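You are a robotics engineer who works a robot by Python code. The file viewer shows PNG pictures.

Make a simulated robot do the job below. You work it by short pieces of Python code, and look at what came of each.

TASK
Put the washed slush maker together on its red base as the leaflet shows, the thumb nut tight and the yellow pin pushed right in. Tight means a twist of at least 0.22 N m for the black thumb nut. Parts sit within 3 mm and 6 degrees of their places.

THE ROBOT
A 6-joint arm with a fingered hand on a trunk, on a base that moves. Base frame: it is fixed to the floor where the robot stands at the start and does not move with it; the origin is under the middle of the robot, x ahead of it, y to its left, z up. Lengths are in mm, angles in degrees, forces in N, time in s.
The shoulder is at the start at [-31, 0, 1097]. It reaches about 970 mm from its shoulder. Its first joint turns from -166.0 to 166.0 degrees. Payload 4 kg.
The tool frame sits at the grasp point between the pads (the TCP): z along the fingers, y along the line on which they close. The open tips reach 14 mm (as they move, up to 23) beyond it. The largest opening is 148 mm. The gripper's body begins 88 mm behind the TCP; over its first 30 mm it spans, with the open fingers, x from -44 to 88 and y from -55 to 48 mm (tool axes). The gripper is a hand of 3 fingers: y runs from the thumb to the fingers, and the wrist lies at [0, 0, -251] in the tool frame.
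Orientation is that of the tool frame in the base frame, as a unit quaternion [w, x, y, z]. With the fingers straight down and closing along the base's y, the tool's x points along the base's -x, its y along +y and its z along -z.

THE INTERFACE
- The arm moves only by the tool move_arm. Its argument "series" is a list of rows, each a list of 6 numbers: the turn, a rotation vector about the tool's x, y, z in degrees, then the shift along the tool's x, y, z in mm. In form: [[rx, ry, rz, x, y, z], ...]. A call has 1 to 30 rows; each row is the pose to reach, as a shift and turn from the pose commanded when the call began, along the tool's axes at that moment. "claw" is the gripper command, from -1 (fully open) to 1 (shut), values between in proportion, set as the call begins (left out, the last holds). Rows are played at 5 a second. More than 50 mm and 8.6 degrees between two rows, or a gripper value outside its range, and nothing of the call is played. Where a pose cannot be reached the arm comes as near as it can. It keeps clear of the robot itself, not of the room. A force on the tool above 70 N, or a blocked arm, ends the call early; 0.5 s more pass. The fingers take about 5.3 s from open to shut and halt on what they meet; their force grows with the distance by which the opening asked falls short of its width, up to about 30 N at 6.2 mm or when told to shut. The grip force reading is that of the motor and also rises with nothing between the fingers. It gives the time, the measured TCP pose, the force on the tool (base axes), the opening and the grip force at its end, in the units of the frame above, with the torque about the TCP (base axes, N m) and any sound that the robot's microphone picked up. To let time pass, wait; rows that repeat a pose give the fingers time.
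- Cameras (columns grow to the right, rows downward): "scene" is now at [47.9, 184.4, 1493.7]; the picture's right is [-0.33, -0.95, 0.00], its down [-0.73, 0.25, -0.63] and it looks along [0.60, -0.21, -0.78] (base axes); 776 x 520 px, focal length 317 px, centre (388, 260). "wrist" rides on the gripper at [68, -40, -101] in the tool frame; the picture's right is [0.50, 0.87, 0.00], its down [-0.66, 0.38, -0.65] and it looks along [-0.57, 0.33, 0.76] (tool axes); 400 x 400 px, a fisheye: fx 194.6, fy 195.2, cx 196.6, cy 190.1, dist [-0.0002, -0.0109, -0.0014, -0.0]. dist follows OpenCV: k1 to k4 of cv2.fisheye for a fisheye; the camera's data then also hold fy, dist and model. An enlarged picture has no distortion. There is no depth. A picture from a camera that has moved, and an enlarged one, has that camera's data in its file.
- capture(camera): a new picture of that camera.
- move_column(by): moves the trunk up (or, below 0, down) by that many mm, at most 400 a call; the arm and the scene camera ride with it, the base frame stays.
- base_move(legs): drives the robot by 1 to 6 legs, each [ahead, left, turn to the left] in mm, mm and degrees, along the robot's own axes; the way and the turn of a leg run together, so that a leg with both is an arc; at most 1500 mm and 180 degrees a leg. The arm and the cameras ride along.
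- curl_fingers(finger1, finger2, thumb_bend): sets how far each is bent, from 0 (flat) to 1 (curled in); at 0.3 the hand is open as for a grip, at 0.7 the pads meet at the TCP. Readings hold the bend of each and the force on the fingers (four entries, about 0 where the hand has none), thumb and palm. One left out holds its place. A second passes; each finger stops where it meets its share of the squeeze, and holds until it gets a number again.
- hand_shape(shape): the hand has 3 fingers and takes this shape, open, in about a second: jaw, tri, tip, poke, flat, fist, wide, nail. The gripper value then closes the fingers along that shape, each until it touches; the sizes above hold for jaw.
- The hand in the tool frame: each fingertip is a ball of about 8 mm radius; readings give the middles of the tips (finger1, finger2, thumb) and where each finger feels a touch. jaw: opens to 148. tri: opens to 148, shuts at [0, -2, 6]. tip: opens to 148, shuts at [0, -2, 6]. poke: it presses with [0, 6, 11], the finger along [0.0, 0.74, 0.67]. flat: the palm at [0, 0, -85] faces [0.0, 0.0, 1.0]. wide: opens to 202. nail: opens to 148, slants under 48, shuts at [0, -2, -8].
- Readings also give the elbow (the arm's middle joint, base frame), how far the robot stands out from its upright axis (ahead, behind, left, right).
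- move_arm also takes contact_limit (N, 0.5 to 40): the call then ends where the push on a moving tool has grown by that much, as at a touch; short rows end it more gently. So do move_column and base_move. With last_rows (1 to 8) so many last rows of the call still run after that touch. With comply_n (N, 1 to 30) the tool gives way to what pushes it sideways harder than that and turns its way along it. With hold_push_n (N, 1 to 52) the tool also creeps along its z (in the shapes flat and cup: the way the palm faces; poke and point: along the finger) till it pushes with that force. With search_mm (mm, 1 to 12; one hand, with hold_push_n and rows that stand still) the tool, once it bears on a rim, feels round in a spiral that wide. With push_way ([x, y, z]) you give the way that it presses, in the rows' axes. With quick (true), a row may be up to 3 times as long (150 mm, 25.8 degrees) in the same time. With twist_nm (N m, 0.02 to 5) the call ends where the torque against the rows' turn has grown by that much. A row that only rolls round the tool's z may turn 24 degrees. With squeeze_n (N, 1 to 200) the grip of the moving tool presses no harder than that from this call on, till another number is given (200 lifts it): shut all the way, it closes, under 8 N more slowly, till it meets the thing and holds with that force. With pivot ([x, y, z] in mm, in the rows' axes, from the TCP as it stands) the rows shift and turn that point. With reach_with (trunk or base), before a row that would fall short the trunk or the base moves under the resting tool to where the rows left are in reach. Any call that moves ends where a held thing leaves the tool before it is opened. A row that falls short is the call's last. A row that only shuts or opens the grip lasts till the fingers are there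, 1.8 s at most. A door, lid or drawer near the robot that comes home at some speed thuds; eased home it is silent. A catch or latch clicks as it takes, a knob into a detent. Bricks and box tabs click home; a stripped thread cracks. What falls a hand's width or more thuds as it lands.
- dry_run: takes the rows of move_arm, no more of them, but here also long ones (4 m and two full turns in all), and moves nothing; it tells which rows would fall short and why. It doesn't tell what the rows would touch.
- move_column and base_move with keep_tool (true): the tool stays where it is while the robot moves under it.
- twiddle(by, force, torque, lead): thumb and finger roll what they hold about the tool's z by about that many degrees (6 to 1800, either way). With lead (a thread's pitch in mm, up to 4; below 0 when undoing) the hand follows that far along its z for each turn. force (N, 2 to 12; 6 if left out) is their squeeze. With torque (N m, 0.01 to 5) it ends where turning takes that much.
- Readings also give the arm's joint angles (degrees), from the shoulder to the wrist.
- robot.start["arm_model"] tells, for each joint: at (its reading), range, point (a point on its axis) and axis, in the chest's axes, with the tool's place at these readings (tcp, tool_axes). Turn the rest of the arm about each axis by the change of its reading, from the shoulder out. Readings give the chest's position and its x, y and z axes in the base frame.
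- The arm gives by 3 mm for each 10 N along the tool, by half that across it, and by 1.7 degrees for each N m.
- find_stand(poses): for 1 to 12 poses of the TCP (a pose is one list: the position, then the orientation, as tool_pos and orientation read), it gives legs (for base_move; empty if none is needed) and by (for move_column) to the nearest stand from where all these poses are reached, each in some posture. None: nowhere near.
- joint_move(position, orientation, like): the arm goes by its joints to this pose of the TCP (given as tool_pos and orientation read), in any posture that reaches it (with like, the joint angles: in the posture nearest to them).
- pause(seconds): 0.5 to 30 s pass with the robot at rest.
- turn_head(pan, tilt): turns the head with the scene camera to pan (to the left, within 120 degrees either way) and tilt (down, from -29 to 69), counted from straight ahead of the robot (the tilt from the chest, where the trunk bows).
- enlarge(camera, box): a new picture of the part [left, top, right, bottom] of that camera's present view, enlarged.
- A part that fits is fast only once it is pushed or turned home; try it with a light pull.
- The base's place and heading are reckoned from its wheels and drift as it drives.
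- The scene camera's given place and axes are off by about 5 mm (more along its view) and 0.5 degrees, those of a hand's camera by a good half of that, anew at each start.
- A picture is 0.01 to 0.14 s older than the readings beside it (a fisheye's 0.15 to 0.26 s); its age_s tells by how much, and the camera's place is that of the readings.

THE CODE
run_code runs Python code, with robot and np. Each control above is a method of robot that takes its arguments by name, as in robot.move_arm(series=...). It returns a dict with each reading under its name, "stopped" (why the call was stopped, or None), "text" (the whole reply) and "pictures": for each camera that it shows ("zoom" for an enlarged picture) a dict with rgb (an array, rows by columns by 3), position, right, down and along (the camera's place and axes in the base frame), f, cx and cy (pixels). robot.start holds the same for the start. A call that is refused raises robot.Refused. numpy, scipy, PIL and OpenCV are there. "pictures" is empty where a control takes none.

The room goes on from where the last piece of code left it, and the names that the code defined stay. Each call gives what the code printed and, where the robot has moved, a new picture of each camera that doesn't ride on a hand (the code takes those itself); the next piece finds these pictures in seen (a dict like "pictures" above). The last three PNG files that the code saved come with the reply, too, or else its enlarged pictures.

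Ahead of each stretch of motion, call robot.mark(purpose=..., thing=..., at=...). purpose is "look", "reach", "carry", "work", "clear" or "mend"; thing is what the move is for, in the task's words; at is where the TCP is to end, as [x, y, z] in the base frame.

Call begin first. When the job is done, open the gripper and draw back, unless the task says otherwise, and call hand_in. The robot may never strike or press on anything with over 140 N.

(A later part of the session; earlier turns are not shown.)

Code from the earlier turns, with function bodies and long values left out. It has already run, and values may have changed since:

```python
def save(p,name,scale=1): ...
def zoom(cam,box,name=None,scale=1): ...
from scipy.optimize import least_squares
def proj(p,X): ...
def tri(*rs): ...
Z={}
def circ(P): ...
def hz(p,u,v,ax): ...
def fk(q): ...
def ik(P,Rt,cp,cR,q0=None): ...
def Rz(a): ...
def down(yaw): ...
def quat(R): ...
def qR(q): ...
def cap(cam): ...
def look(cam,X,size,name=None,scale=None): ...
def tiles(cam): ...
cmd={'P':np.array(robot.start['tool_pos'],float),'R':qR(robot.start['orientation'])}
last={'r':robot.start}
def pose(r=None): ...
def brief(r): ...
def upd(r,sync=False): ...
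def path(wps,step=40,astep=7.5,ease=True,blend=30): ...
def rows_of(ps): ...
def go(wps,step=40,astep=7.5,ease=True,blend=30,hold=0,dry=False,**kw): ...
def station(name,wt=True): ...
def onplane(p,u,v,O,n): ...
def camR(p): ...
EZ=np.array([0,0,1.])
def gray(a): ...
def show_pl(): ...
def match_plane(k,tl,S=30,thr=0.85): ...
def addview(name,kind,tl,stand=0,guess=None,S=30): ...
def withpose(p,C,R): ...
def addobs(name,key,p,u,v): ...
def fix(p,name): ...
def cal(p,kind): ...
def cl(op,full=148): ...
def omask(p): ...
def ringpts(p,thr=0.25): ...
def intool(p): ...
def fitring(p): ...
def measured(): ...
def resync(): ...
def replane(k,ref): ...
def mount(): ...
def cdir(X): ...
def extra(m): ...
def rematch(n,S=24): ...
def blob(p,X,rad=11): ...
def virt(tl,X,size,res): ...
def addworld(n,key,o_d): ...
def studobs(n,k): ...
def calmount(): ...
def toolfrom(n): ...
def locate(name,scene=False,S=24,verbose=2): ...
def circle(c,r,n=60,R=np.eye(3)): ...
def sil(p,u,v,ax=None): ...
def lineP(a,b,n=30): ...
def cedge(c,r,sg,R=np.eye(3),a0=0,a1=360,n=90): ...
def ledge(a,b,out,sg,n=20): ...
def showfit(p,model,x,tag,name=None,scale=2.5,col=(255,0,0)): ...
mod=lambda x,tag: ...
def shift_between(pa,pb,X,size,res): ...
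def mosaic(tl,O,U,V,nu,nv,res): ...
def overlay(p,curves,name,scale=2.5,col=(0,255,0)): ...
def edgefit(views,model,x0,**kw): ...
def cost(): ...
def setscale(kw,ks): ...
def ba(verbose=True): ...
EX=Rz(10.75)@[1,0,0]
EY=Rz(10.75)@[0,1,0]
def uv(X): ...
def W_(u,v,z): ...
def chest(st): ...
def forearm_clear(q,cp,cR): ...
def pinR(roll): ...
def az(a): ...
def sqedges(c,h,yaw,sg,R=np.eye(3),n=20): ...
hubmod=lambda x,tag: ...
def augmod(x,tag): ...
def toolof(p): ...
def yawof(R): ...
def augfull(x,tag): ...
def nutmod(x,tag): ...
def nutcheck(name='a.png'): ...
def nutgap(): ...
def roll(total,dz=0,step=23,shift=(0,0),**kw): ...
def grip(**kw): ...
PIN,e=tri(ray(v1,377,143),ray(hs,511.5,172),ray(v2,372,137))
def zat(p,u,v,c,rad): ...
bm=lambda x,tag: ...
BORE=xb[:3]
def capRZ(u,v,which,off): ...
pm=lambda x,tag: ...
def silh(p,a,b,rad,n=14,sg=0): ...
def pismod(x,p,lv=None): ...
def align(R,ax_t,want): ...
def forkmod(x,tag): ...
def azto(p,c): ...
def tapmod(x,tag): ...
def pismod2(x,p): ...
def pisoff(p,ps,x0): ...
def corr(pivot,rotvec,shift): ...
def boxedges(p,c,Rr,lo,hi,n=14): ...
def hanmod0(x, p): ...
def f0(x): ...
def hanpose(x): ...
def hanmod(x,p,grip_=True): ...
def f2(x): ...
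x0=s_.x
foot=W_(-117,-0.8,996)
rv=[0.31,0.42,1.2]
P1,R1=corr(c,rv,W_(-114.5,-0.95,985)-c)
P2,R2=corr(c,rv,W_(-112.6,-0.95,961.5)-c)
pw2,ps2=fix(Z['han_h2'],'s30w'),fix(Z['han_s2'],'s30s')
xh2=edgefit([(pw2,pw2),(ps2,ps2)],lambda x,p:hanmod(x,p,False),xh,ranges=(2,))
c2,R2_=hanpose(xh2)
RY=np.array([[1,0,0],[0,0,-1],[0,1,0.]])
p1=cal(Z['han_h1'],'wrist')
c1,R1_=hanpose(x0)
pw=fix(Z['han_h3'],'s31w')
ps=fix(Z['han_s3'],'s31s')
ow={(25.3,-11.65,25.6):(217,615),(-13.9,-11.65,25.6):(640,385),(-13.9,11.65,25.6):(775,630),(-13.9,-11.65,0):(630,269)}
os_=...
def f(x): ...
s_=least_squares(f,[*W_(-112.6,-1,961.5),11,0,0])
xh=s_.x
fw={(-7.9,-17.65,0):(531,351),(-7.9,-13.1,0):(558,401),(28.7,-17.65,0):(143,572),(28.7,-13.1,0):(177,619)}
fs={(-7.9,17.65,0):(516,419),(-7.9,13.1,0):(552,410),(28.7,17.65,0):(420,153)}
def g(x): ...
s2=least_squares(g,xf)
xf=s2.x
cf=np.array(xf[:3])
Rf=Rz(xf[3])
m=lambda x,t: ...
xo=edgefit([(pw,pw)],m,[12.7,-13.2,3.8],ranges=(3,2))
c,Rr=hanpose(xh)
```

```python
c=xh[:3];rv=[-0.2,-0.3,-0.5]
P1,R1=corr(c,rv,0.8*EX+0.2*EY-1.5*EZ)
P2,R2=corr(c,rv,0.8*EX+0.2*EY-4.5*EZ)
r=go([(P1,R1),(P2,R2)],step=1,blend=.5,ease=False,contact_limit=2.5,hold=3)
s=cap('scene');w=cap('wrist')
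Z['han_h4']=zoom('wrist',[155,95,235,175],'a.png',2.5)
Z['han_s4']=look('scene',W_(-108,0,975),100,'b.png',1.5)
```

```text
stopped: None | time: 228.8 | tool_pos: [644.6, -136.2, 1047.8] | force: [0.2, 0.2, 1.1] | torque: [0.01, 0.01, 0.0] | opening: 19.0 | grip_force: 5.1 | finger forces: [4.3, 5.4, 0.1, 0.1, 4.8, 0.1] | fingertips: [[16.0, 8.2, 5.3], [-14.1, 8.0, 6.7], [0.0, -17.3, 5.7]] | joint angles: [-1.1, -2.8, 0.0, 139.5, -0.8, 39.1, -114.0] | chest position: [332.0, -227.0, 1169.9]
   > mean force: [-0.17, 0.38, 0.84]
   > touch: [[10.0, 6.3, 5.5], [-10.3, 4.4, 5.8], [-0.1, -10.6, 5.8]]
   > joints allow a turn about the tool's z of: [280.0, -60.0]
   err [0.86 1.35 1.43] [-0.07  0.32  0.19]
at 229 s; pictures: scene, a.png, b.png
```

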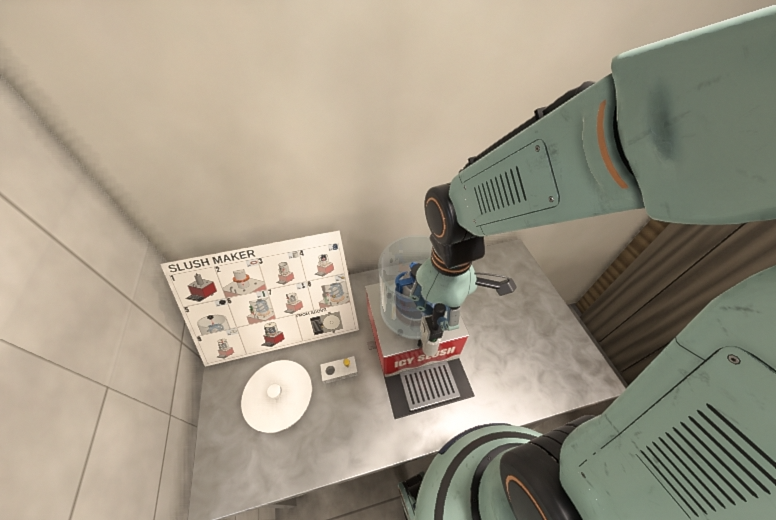

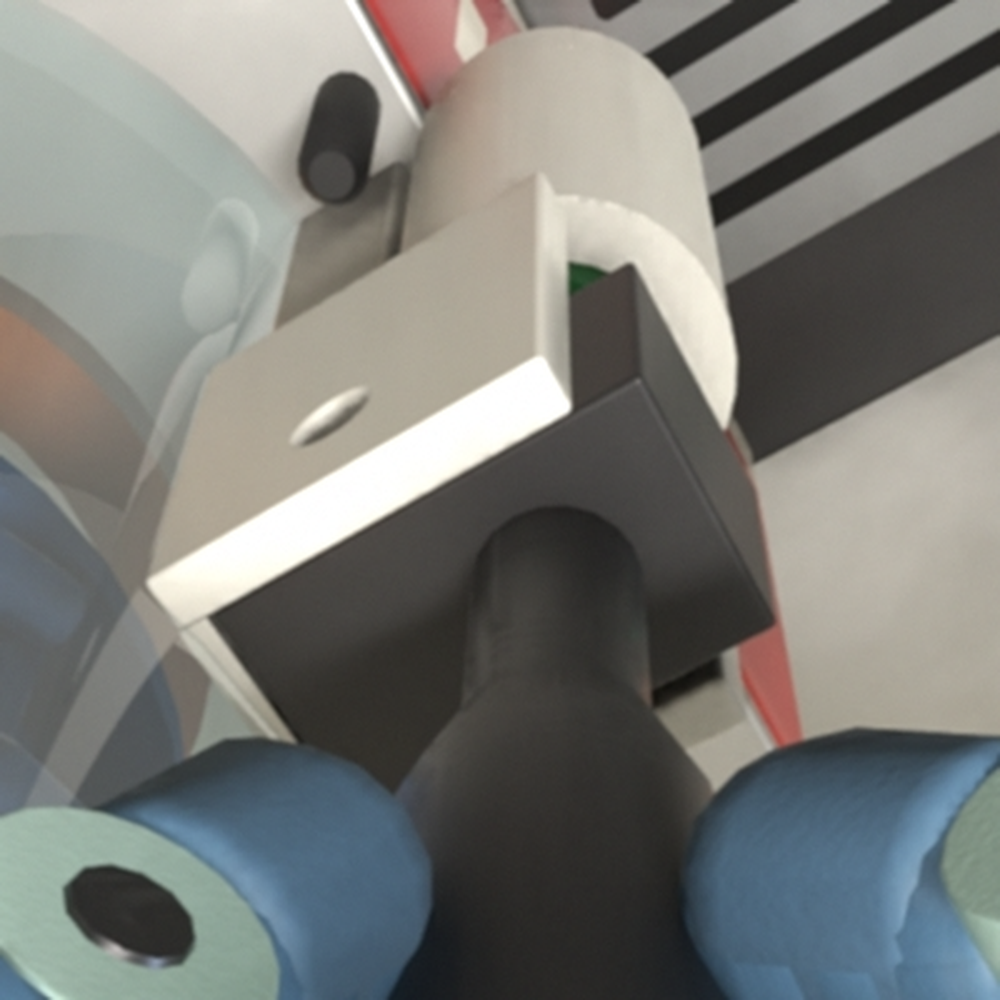

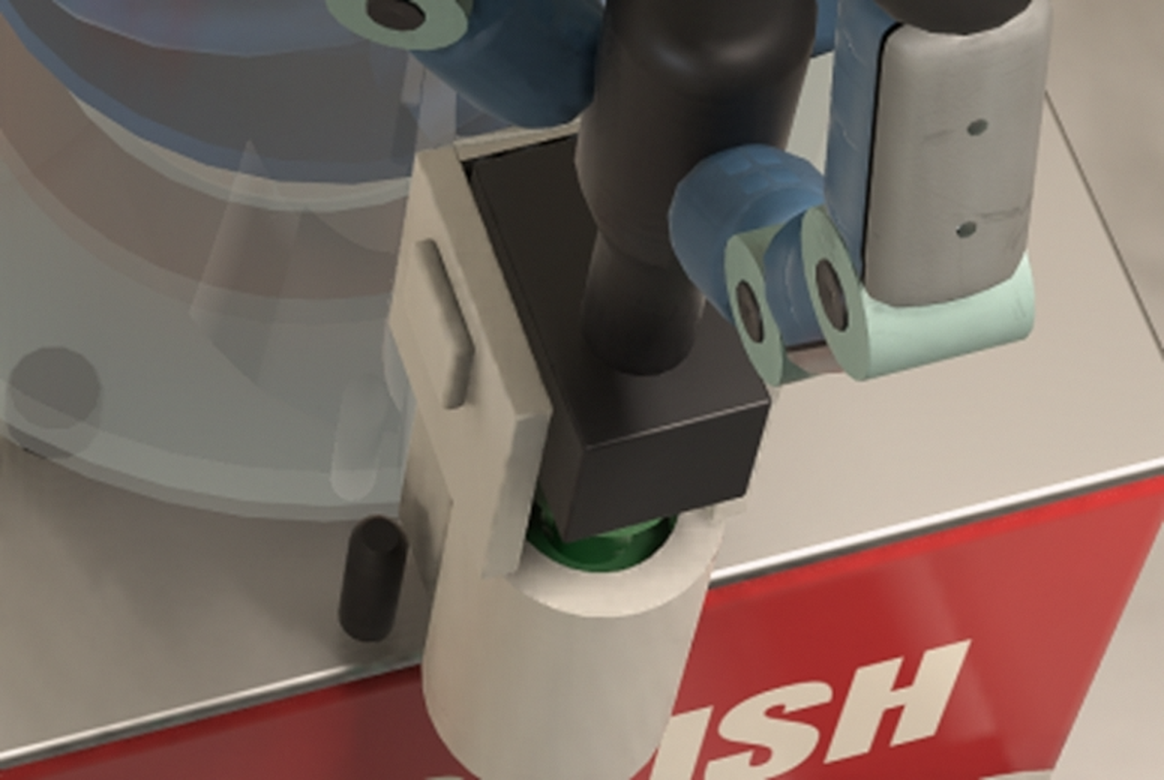

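```python
Pv,Rv=locate('s32',scene=True,verbose=False)
pw=fix(Z['han_h4'],'s32w');ps=fix(Z['han_s4'],'s32s')
ow={(-13.9,-11.65,25.6):(639,378),(-13.9,11.65,25.6):(776,623),(-13.9,-11.65,0):(633,262)}
os_={(25.6,11.65,25.6):(469,165),(-13.9,11.65,25.6):(585,449),(-13.9,-11.65,25.6):(768,401),(-13.9,-11.65,0):(743,496),(-13.9,11.65,0):(565,543)}
s_=least_squares(f,[*W_(-111,-1,959.5),11,0,0]);print(s_.x,uv(s_.x[:3]),s_.fun);xh=s_.x
fw={(-7.9,-17.65,0):(542,355),(-7.9,-13.1,0):(571,407),(28.7,-17.65,0):(146,581),(28.7,-13.1,0):(180,629)}
s2=least_squares(g,xf);print(s2.x,uv(s2.x[:3]),s2.fun);xf=s2.x
cf=np.array(xf[:3]);Rf=Rz(xf[3])
c,Rr=hanpose(xh);print('foot in fork',Rf.T@(c-cf),'hole in fork',Rf.T@(c+Rr@[12.05,0,12]-cf))
print('cheek hole',Rf.T@(onplane(pw,330/2.5,416/2.5,cf+Rf@[0,-17.65,0],Rf[:,1])-cf))
overlay(pw,[e[0] for e in hanmod(xh,pw)+forkmod(xf,pw)+m([12.2,-13.5,3.7],0)],'a.png',2.5,(255,0,0));overlay(ps,[e[0] for e in hanmod(xh,ps)+forkmod(xf,ps)],'b.png',1.5,(255,0,0))
Z['pin_s32']=look('scene',PIN-[0,0,15],100,'c.png',1.5)
```

```text
s32w {'leaf': 56, 'front': 0, 'grill': 15}
s32s {'leaf': 109, 'front': 24, 'grill': 18}
[False, False, False, False]
[False, False, False, False]
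tool by vision [ 645.52 -137.75 1047.01] -cmd [ 1.79 -0.21  0.64] [-0.25  0.36  0.33]
[ 644.41 -137.37  958.83   12.01   -0.17    0.77] [-110.85   -1.35  958.83] [-0.25  0.8  -0.17  0.15 -0.54  0.31  1.12  0.18 -0.06  0.65  0.35 -0.49 -0.19 -0.19 -0.27  0.99]
[ 644.2  -137.01  985.13   11.11] [-110.99   -0.96  985.13] [ 0.04  0.16  0.21  0.12  0.46  0.05  0.12 -1.13  0.43 -0.34  0.56 -0.44 -1.38 -0.15]
foot in fork [  0.14  -0.39 -26.3 ] hole in fork [ 12.35  -0.19 -14.46]
cheek hole [ 12.28 -17.65 -13.48]
at 229 s; pictures: a.png, b.png, c.png
```

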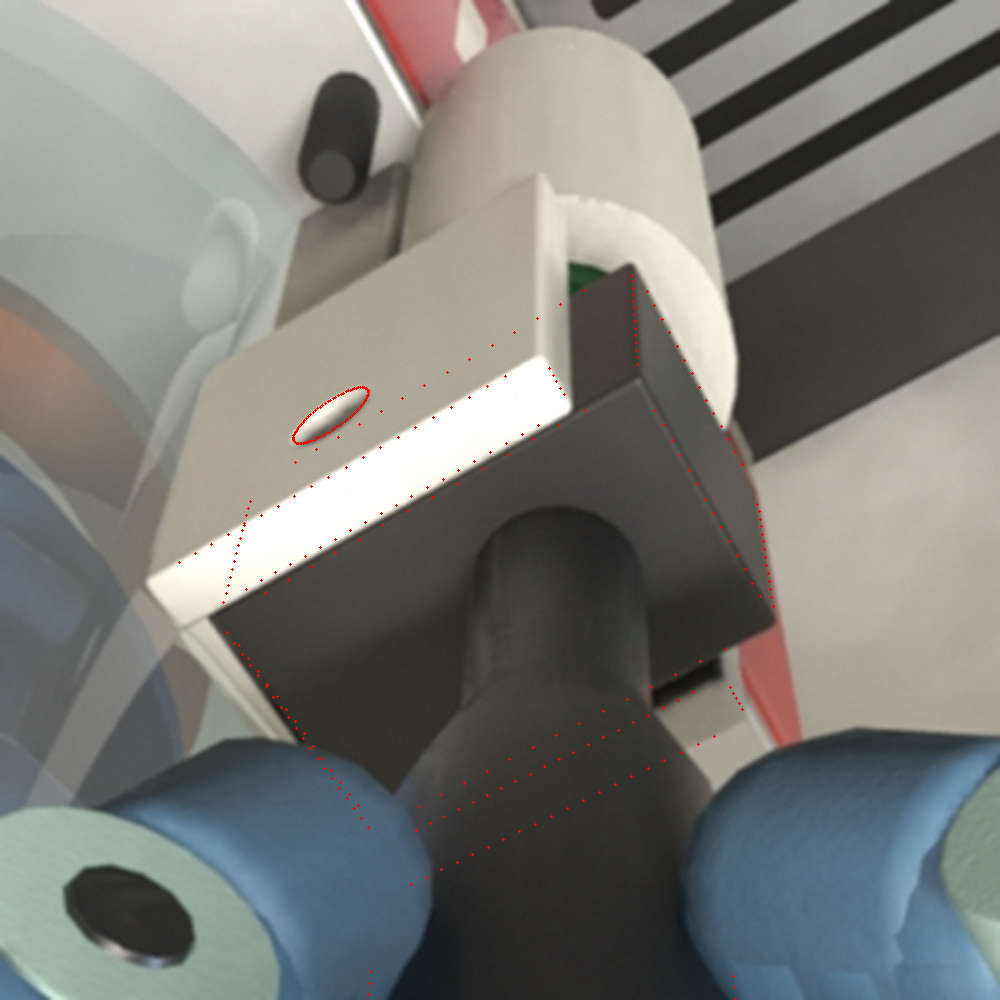

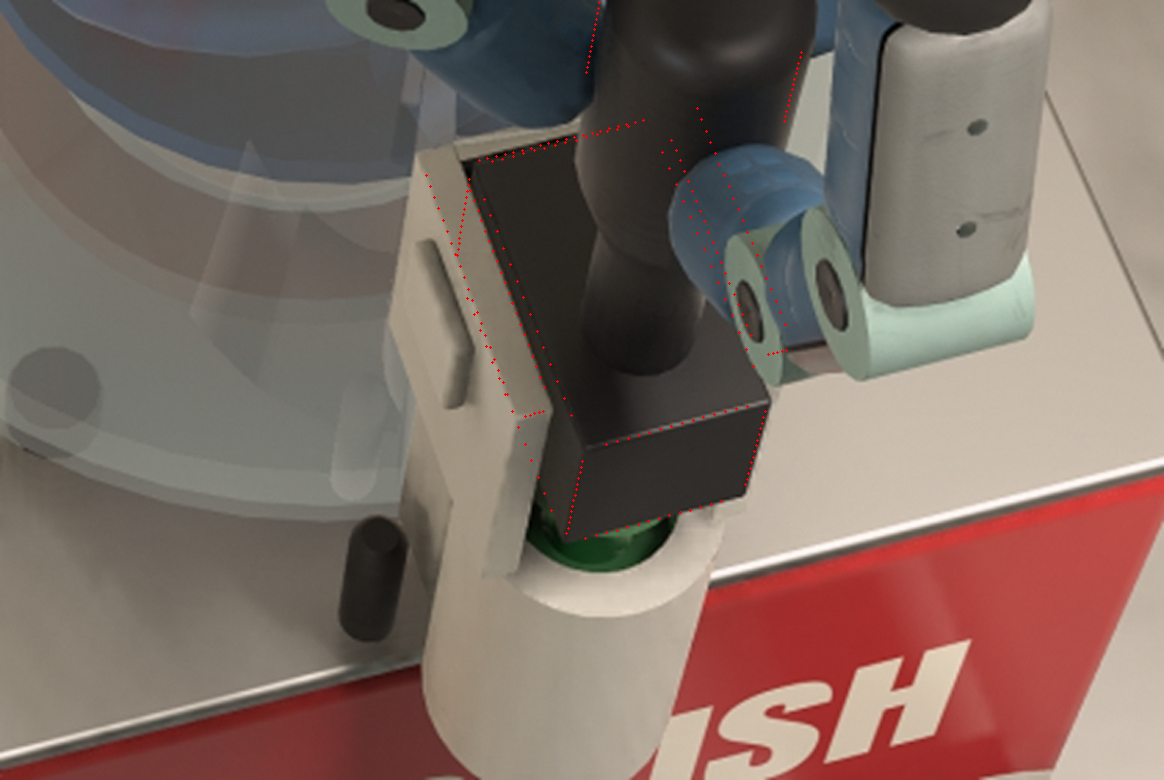

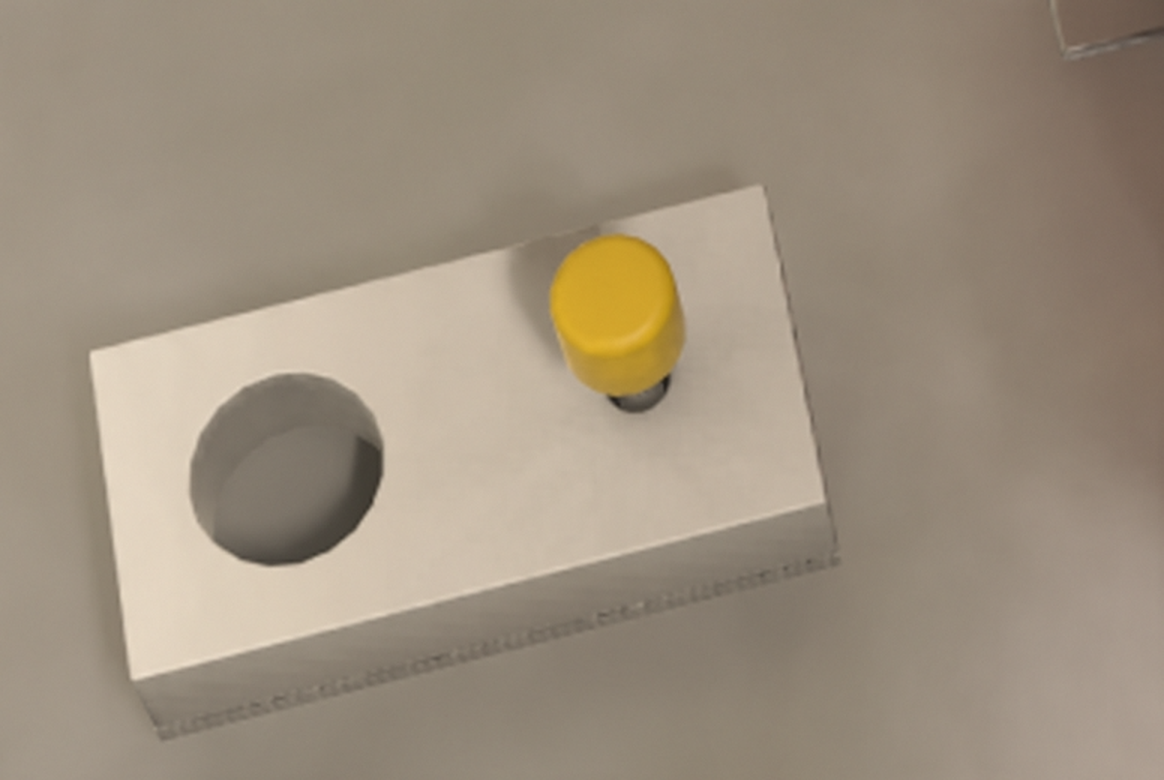

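```python
XF32=xf.copy();HOLE_O=cf+Rf@[12.3,-17.65,-13.5];print(HOLE_O,uv(HOLE_O))
Pt,Rt=toolof(pw2)
def fpt(k,r,z,h): # finger k radial angle in the tool frame
    a=np.radians([30,150,270][k]);return np.array([r*np.cos(a)-h*np.sin(a),r*np.sin(a)+h*np.cos(a),z])
def ff(x):
    r,z,h=x
    return np.r_[proj(pw2,Pt+Rt@fpt(0,r,z,-h))[0]-np.array([827,603])/2.5,proj(pw2,Pt+Rt@fpt(2,r,z,h))[0]-np.array([233,668])/2.5,proj(ps2,Pt+Rt@fpt(0,r,z,h))[0]-np.array([736,306])/1.5,proj(ps2,Pt+Rt@fpt(1,r,z,-h))[0]-np.array([448,58])/1.5]
print(proj(pw2,Pt).shape)
def pj(p,X): return np.array(proj(p,np.atleast_2d(X))).reshape(-1,2)[0]
def ff(x):
    r,z,h=x
    return np.r_[pj(pw2,Pt+Rt@fpt(0,r,z,-h))-np.array([827,603])/2.5,pj(pw2,Pt+Rt@fpt(2,r,z,h))-np.array([233,668])/2.5,pj(ps2,Pt+Rt@fpt(0,r,z,h))-np.array([736,306])/1.5,pj(ps2,Pt+Rt@fpt(1,r,z,-h))-np.array([448,58])/1.5]
s3=least_squares(ff,[33,-12,9]);print(s3.x,s3.fun)
r_,z_,h_=s3.x
def ring(k,r,z,h,rad): return np.array([Pt+Rt@fpt(k,r+rad*np.cos(t),z+rad*np.sin(t),h) for t in np.linspace(0,6.28,60)])
cur_=[ring(k,r_,z_,sg*(h_-.6),8.3) for k in range(3) for sg in(1,-1)]+[ring(k,17.5,5.7,0,8) for k in range(3)]
overlay(pw2,cur_,'a.png',2.5,(255,0,0));overlay(ps2,cur_,'b.png',1.5,(255,0,0))
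print([k for k in Z])
```

```text
[ 659.67 -151.96  971.63] [-98.58 -18.53 971.63]
(1, 2)
[ 32.49 -10.2    7.37] [-10.49   6.08 -19.32 -20.18   1.91 -10.38   6.18  -1.63]
['ring_s', 'base_s', 'ring_w', 'base_w', 'small_w', 'handle_s', 'cyl_w', 'bowl_w', 'bowl_s', 'self_s', 'self_w', 'ring_w1', 'hand_s', 'ring_w2', 'tap_s2', 'ring_w3', 'cyl_w4', 'bowl_s4', 'aug_s4', 'bowl_w4', 'top_s5', 'top_w5', 'sq_s5', 'nut_w5', 'aug_s5', 'bowl_s5', 'aug_s5b', 'bowl_s5b', 'hold_s5', 'handle_s5', 'lid_s5', 'hold_w5', 'bowl_w5', 'tap_w5', 'top_w6', 'arm_s6', 'stud_w7', 'bowl_w8', 'tap_w8', 'hand_s8', 'nut_w8', 'aug_w8', 'legs', 'pegs_s8', 'floor_w10', 'tap_w10', 'bowl_s10', 'floor_w11', 'tap_w11', 'tap_w12', 'tap_s12', 'self2', 'wall_s', 'wall_w0', 'wall_w11', 'hub_w14', 'nut_w14', 'aug_h0', 'aug_h1', 'nut_w18', 'nut_h0', 'hold_s23', 'tap_s23', 'handle_s23', 'holdv', 'pis_w24', 'pin_w24', 'tap_s24', 'pis_h0', 'p25', 'han_w29', 'tap_s29', 'han_h0', 'han_h1', 'han_h2', 'han_s2', 'han_h3', 'han_s3', 'han_h4', 'han_s4', 'pin_s32']
at 229 s; pictures: a.png, b.png
```

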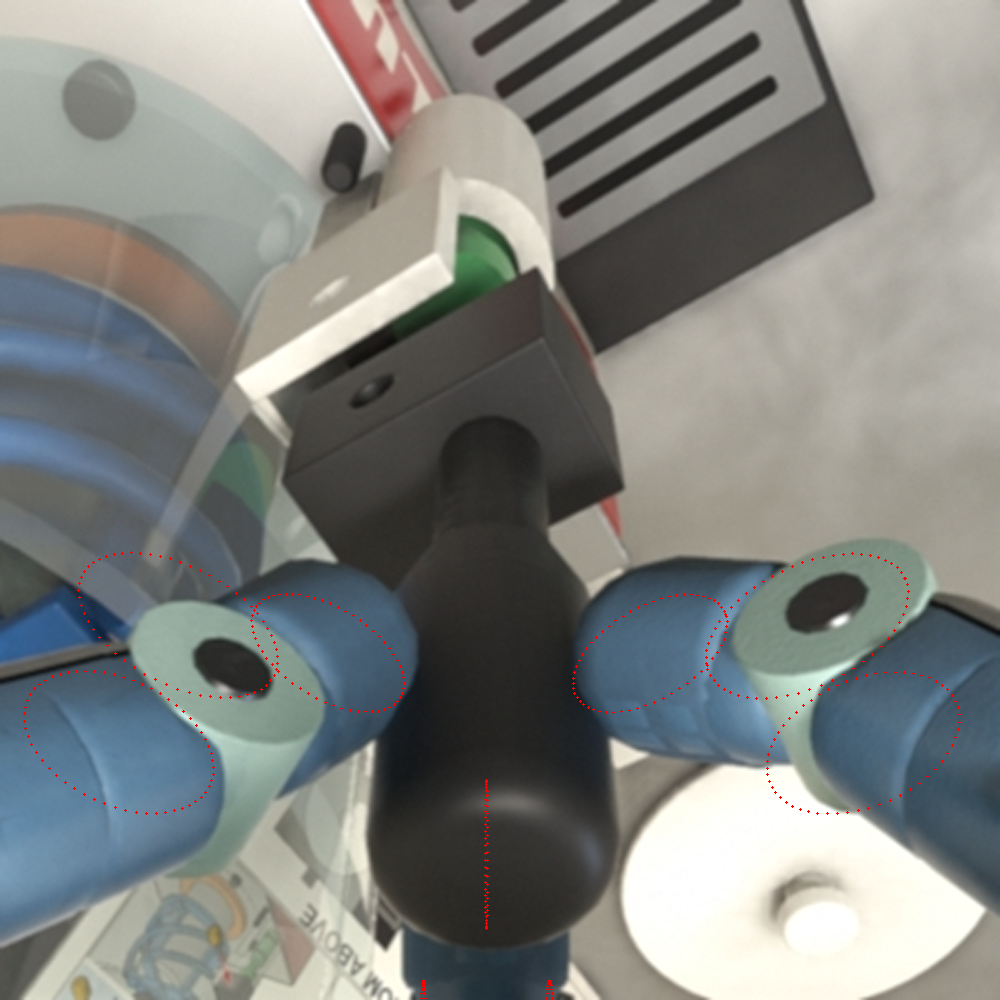

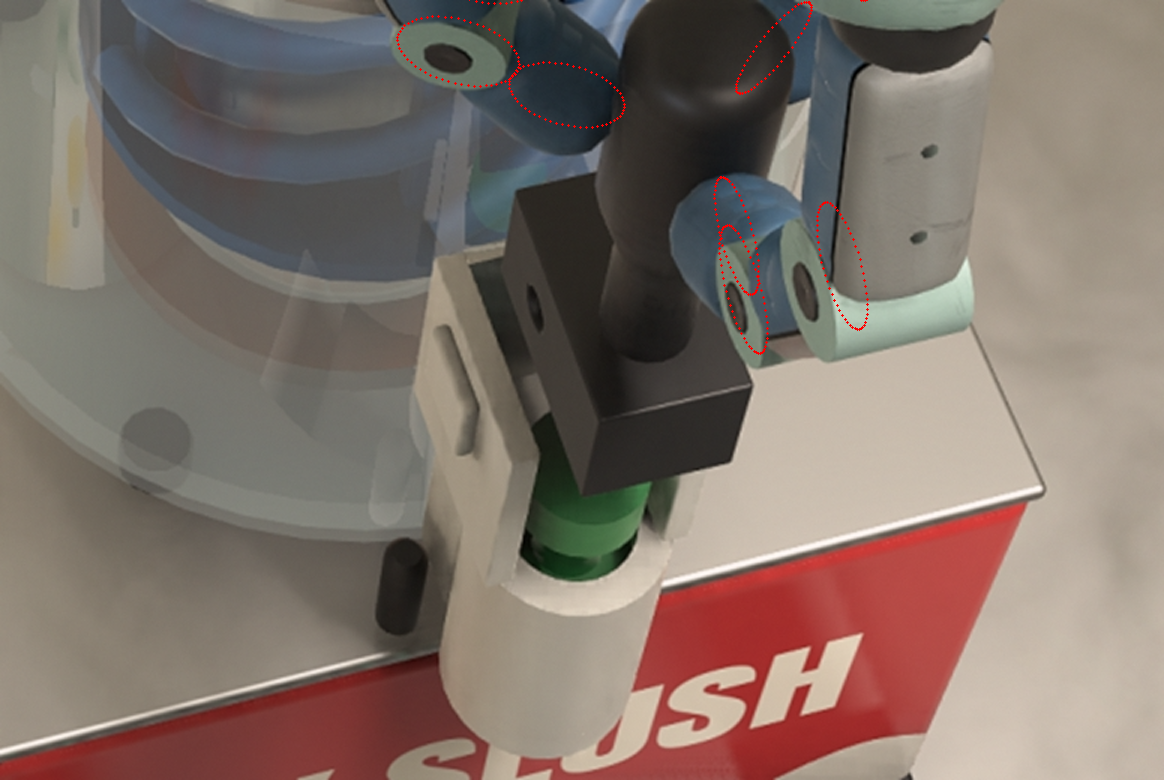

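```python
def ff(x):
    r,z,h=x
    return np.r_[pj(pw2,Pt+Rt@fpt(0,r,z,-h))-np.array([827,603])/2.5,pj(ps2,Pt+Rt@fpt(0,r,z,h))-np.array([736,306])/1.5,pj(ps2,Pt+Rt@fpt(1,r,z,-h))-np.array([448,58])/1.5]
s3=least_squares(ff,[33,-12,9]);print(s3.x,s3.fun)
r_,z_,h_=s3.x
# thumb: ray of its DIP face centre for several half widths
for h in (9,10,11,12,13):
    s4=least_squares(lambda x:pj(pw2,Pt+Rt@fpt(2,x[0],x[1],h))-np.array([233,668])/2.5,[33,-12]);print(h,s4.x)
s4=least_squares(lambda x:pj(pw2,Pt+Rt@fpt(2,x[0],x[1],11))-np.array([233,668])/2.5,[33,-12])
cur_=[ring(k,r_,z_,sg*(h_-.6),8.3) for k in range(2) for sg in(1,-1)]+[ring(2,*s4.x,sg*(11-.6),8.3) for sg in(1,-1)]
overlay(pw2,cur_,'a.png',2.5,(255,0,0));overlay(ps2,cur_,'b.png',1.5,(255,0,0));save(Z['pin_w24'],'c.png',2.5)
```

```text
[ 34.3  -10.25   8.14] [-3.1  -0.62  1.46 -1.39 -3.41 -0.66]
9 [ 28.19 -16.13]
10 [ 28.41 -17.55]
11 [ 28.64 -18.97]
12 [ 28.86 -20.39]
13 [ 29.09 -21.81]
at 229 s; pictures: a.png, b.png, c.png
```

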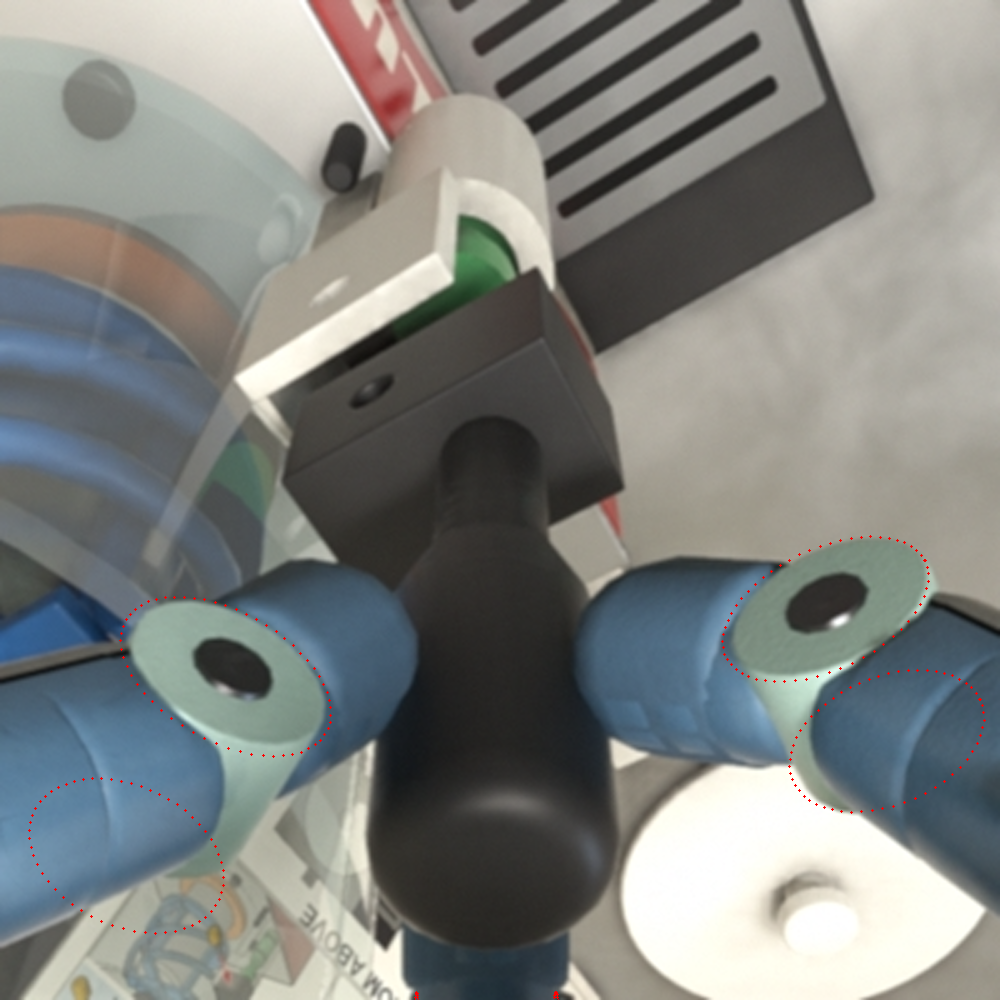

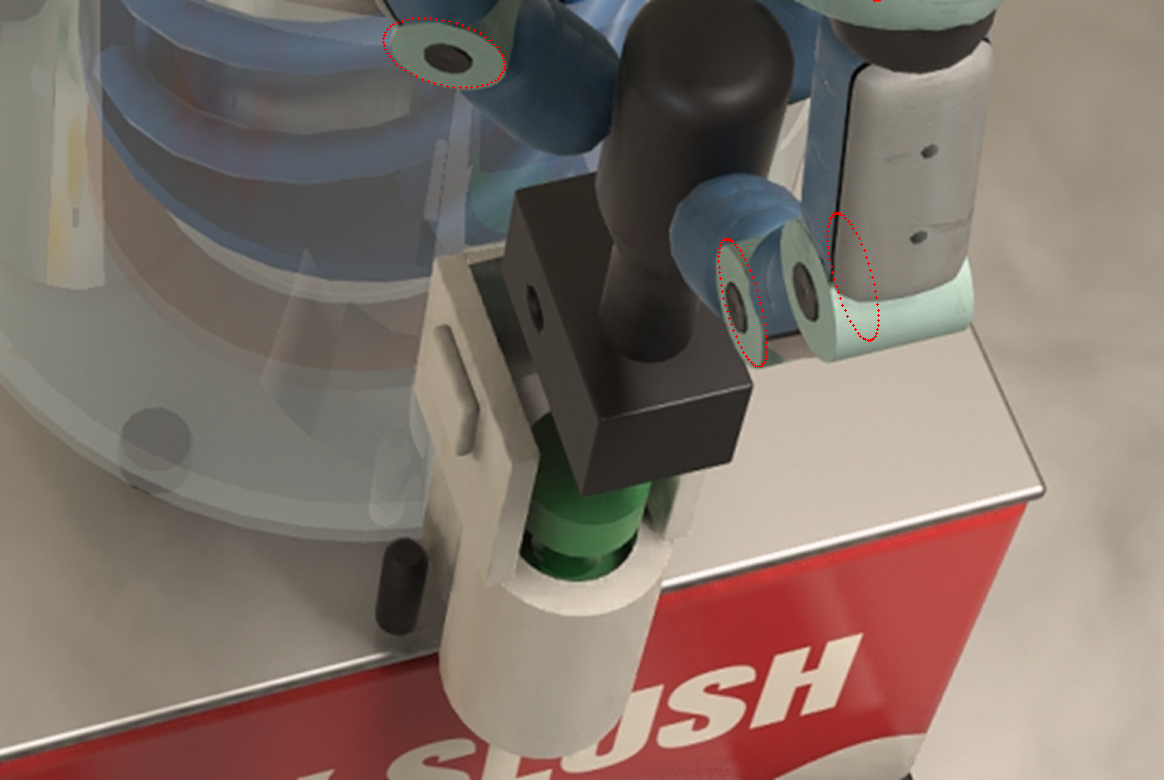

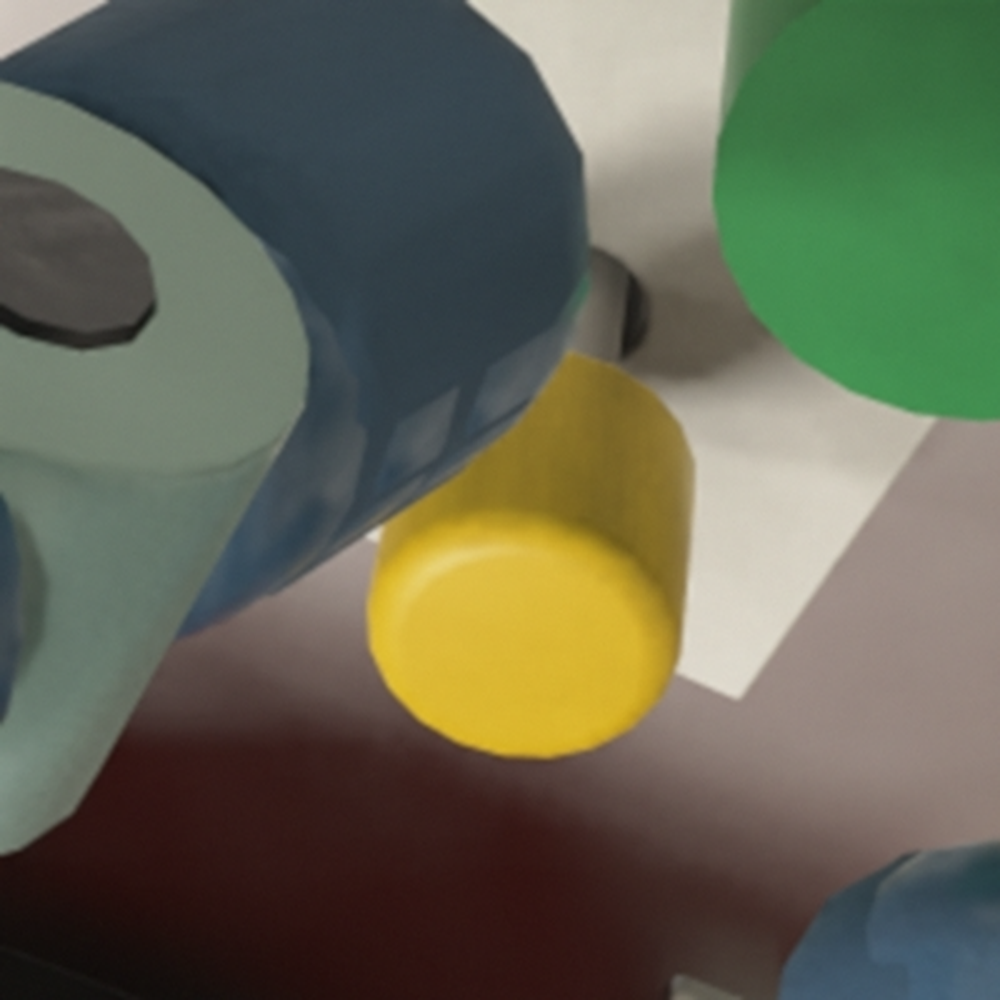

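```python
def handpts(rt):
    out={}
    ts=np.linspace(0,6.28,36)
    for k in range(3):
        dr,dz=((16.8,-10.3) if k<2 else (10.7,-15))
        pts=[fpt(k,rt+dr+8*np.cos(t),dz+8*np.sin(t),h) for t in ts for h in(-7.7,7.7)]
        pts+=[fpt(k,rt+33+8.7*np.cos(t),-41+8.7*np.sin(t),h) for t in ts for h in(-8.7,8.7)]
        for s in np.linspace(0,1,5):
            pts+=[fpt(k,rt+dr*s+8*np.cos(t)*np.cos(p),6+(dz-6)*s+8*np.sin(t)*np.cos(p),8*np.sin(p)) for t in ts for p in np.linspace(-1.57,1.57,9)]
        out[k]=np.array(pts)
    return out
BC=W_(0.7,-0.5,0)[:2]
def clear(P,R,rt): return [round(float(np.linalg.norm((P+q@R.T)[:,:2]-BC,axis=1).min()-85),1) for q in handpts(rt).values()]
for ro in (0,120,125,130,-120,-125):
    for tilt in (0,5,10):
        R=Rz(-tilt)@pinR(ro);P=HOLE_O-EY*10.5-R[:,2]*6
        print(ro,tilt,clear(P,R,14),clear(P,R,17.5))
print([ (j['range']) for j in robot.start['arm_model']['joints']] if isinstance(robot.start['arm_model'],dict) and 'joints' in robot.start['arm_model'] else robot.start['arm_model'])
```

```text
0 0 [-0.9, -0.9, 23.8] [-2.5, -2.5, 27.2]
0 5 [0.9, 0.9, 23.5] [-0.5, -0.5, 26.8]
0 10 [2.9, 2.9, 23.1] [1.5, 1.5, 26.3]
120 0 [-0.9, 23.8, 3.7] [-2.5, 27.2, 2.1]
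120 5 [0.9, 23.5, 3.9] [-0.5, 26.8, 2.3]
120 10 [2.9, 23.1, 4.1] [1.5, 26.3, 2.6]
125 0 [1.3, 23.8, 2.4] [-0.0, 27.2, 0.7]
125 5 [3.0, 23.5, 2.9] [1.7, 26.8, 1.0]
125 10 [4.7, 23.0, 3.2] [3.6, 26.3, 1.4]
130 0 [3.6, 23.7, 0.9] [2.6, 27.1, -1.0]
130 5 [5.2, 23.4, 2.0] [4.1, 26.7, -0.1]
130 10 [6.2, 23.0, 2.3] [5.1, 26.1, 0.3]
-120 0 [23.8, -0.9, 3.7] [27.2, -2.5, 2.1]
-120 5 [23.5, 0.9, 3.9] [26.8, -0.5, 2.3]
-120 10 [23.1, 2.9, 4.1] [26.3, 1.5, 2.6]
-125 0 [23.8, 1.3, 2.4] [27.2, -0.0, 0.7]
-125 5 [23.5, 3.0, 2.9] [26.8, 1.7, 1.0]
-125 10 [23.0, 4.7, 3.2] [26.3, 3.6, 1.4]
{'at': [-36.04, 10.64, 0.0, 94.27, -5.66, 67.95, -52.16], 'range': [[-164.0, 164.0], [-84.0, 118.0], [0.0, 0.0], [2.0, 147.0], [-164.0, 164.0], [-115.0, 115.0], [-172.0, 172.0]], 'point': [[30.0, 0.0, -167.5], [30.0, 0.0, 0.0], [46.8, 12.2, 110.4], [116.1, 62.6, 360.9], [210.4, 131.3, 369.2], [394.1, 264.9, 308.8], [404.9, 264.9, 239.6]], 'axis': [[0.0, 0.0, -1.0], [-0.5883, 0.8086, 0.0], [0.0, 0.0, 0.0], [-0.5883, 0.8086, 0.0], [0.7814, 0.5685, -0.2573], [-0.6059, 0.7898, -0.0952], [0.1553, 0.0, -0.9879]], 'slides': [False, False, False, False, False, False, False], 'tcp': [433.0, 264.9, 61.1], 'tool_axes': [[-0.9879, 0.0001, -0.1553], [0.0001, 1.0, 0.0], [0.1553, 0.0, -0.9879]]}
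at 229 s; pictures: none, as the robot has not moved
```

```python
def handcloud(rt,extra=None):
    q=[v[::5] for v in handpts(rt).values()];ts=np.linspace(0,6.28,24)
    q.append(np.array([[r*np.cos(t),r*np.sin(t),z] for t in ts for r,z in((55,-70),(55,-90),(55,-120),(50,-150),(45,-200),(60,-250),(60,-290))]))
    a=np.radians(330)
    q.append(np.array([[r*np.cos(a)-h*np.sin(a),r*np.sin(a)+h*np.cos(a),z] for r in(60,80,100) for h in(-22,0,22) for z in(-85,-110,-140)]))
    if extra is not None:q.append(extra)
    return np.vstack(q)
def sdbox(U,lo,hi):
    d=np.maximum(np.array(lo)-U,U-np.array(hi));return np.linalg.norm(np.maximum(d,0),axis=1)+np.minimum(d.max(1),0)
def sdcyl(U,c,r,z0,z1):
    d=np.c_[np.linalg.norm(U[:,:2]-c,axis=1)-r,np.maximum(z0-U[:,2],U[:,2]-z1)];return np.linalg.norm(np.maximum(d,0),axis=1)+np.minimum(d.max(1),0)
def dists(P,R,q):
    X=P+q@R.T;o=W_(0,0,0);U=np.c_[(X-o)@EX,(X-o)@EY,X[:,2]]
    return {k:round(float(v.min())) for k,v in dict(bowl=sdcyl(U,[.7,-.5],85,868,1049),han=sdcyl(U,[-111,-1],12,985,1062),tap=sdbox(U,[-128,-18.6,860],[-80,19,985]),mach=sdbox(U,[-105,-101,720],[97,101,868]),tab=U[:,2]-720.5).items()}
CP=np.array(last['r']['chest position']);print([k for k in last['r'] if 'chest' in k])
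def chestR(r=None):
    r=r or last['r'];ks=[k for k in r if 'chest' in k and 'position' not in k]
    return np.array(r[ks[0]]).reshape(3,3).T if len(ks)==1 else np.array([r[k] for k in ks]).T
CR=chestR()
def check(wps,q,**kw):
    qq=np.array(last['r']['joint angles'])
    for P,R in path(wps,**kw):
        qq,e=ik(P,R,CP,CR,qq);print(uv(P).round(0),dists(P,R,q),qq.round(0),round(e,1))
print(uv(PIN))
R0=cmd['R'];P0=cmd['P']
wps=[(P0+[0,0,48],R0),(W_(-100,110,1090),down(0)),(W_(-62,188,990),down(-35)),(PIN+[0,0,100],down(-50)),(PIN+[0,0,35],down(-50))]
check(wps,handcloud(25),blend=15)
```

```text
['chest position', 'chest axes']
[-50.36 191.22 775.29]
[-112.   -1. 1062.] {'bowl': 10, 'han': 4, 'tap': 63, 'mach': 180, 'tab': 327} [  -1.   -5.    0.  139.   -1.   42. -114.] 0.0
[-111.   -0. 1089.] {'bowl': 30, 'han': 16, 'tap': 90, 'mach': 207, 'tab': 354} [  -1.   -8.    0.  136.   -1.   47. -114.] 0.0
[-110.   17. 1094.] {'bowl': 34, 'han': 18, 'tap': 95, 'mach': 212, 'tab': 359} [  -5.   -8.    0.  135.   -1.   48. -104.] 0.0
[-108.   37. 1093.] {'bowl': 34, 'han': 18, 'tap': 94, 'mach': 211, 'tab': 358} [ -8.  -7.   0. 134.  -1.  48. -92.] 0.0
[-106.   56. 1092.] {'bowl': 35, 'han': 25, 'tap': 94, 'mach': 210, 'tab': 358} [-12.  -6.   0. 133.  -1.  48. -81.] 0.0
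[-103.   76. 1091.] {'bowl': 40, 'han': 39, 'tap': 98, 'mach': 209, 'tab': 357} [-15.  -4.   0. 132.  -2.  48. -71.] 0.0
[-101.   96. 1091.] {'bowl': 47, 'han': 56, 'tap': 105, 'mach': 209, 'tab': 356} [-19.  -3.   0. 131.  -2.  49. -60.] 0.0
[ -98.  115. 1083.] {'bowl': 52, 'han': 69, 'tap': 110, 'mach': 202, 'tab': 349} [-21.  -1.   0. 129.  -2.  48. -50.] 0.0
[ -90.  131. 1063.] {'bowl': 53, 'han': 67, 'tap': 107, 'mach': 181, 'tab': 328} [-23.   3.   0. 129.  -2.  44. -41.] 0.0
[ -82.  147. 1042.] {'bowl': 58, 'han': 77, 'tap': 110, 'mach': 162, 'tab': 308} [-25.   8.   0. 127.  -3.  41. -31.] 0.0
[ -74.  164. 1021.] {'bowl': 59, 'han': 93, 'tap': 112, 'mach': 145, 'tab': 287} [-26.  12.   0. 126.  -3.  39. -22.] 0.0
[ -66.  180. 1000.] {'bowl': 57, 'han': 114, 'tap': 119, 'mach': 132, 'tab': 266} [-27.  16.   0. 124.  -3.  36. -13.] 0.0
[-60. 189. 971.] {'bowl': 59, 'han': 127, 'tap': 122, 'mach': 112, 'tab': 236} [-28.  21.   0. 123.  -3.  33.  -6.] 0.0
[-56. 190. 932.] {'bowl': 59, 'han': 131, 'tap': 119, 'mach': 86, 'tab': 198} [-28.  26.   0. 123.  -4.  27.  -1.] 0.0
[-52. 191. 894.] {'bowl': 59, 'han': 134, 'tap': 119, 'mach': 68, 'tab': 159} [-27.  32.   0. 122.  -5.  22.   5.] 0.0
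[-50. 191. 855.] {'bowl': 59, 'han': 136, 'tap': 120, 'mach': 55, 'tab': 120} [-27.  38.   0. 121.  -6.  18.   8.] 0.0
[-50. 191. 826.] {'bowl': 59, 'han': 131, 'tap': 120, 'mach': 45, 'tab': 91} [-27.  42.   0. 120.  -7.  14.   9.] 0.0
[-50. 191. 810.] {'bowl': 55, 'han': 130, 'tap': 120, 'mach': 38, 'tab': 76} [-27.  44.   0. 119.  -8.  13.  10.] 0.0
at 229 s; pictures: none, as the robot has not moved
```

```python
robot.mark(purpose='clear',thing='black tap handle',at=[round(v) for v in P0+[0,0,48]])
r=grip(claw=cl(34))
s=cap('scene');w=cap('wrist')
Z['han_h5']=zoom('wrist',[155,95,235,175],'a.png',2.5)
Z['han_s5']=look('scene',W_(-108,0,975),100,'b.png',1.5)
```

```text
stopped: None | time: 230.0 | tool_pos: [644.7, -136.4, 1047.5] | force: [0.4, -0.4, 0.6] | torque: [-0.01, -0.01, -0.01] | opening: 32.9 | grip_force: 0.1 | finger forces: [0.0, 0.0, 0.0, 0.0, 0.0, 0.0] | fingertips: [[22.0, 12.7, 6.1], [-22.4, 13.1, 6.1], [0.1, -24.9, 6.1]] | joint angles: [-1.1, -2.7, 0.0, 139.5, -0.8, 39.1, -114.0] | chest position: [332.1, -227.1, 1169.9]
   > mean force: [-0.13, 0.23, 0.45]
   > joints allow a turn about the tool's z of: [280.0, -60.0]
at 230 s; pictures: scene, a.png, b.png
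```

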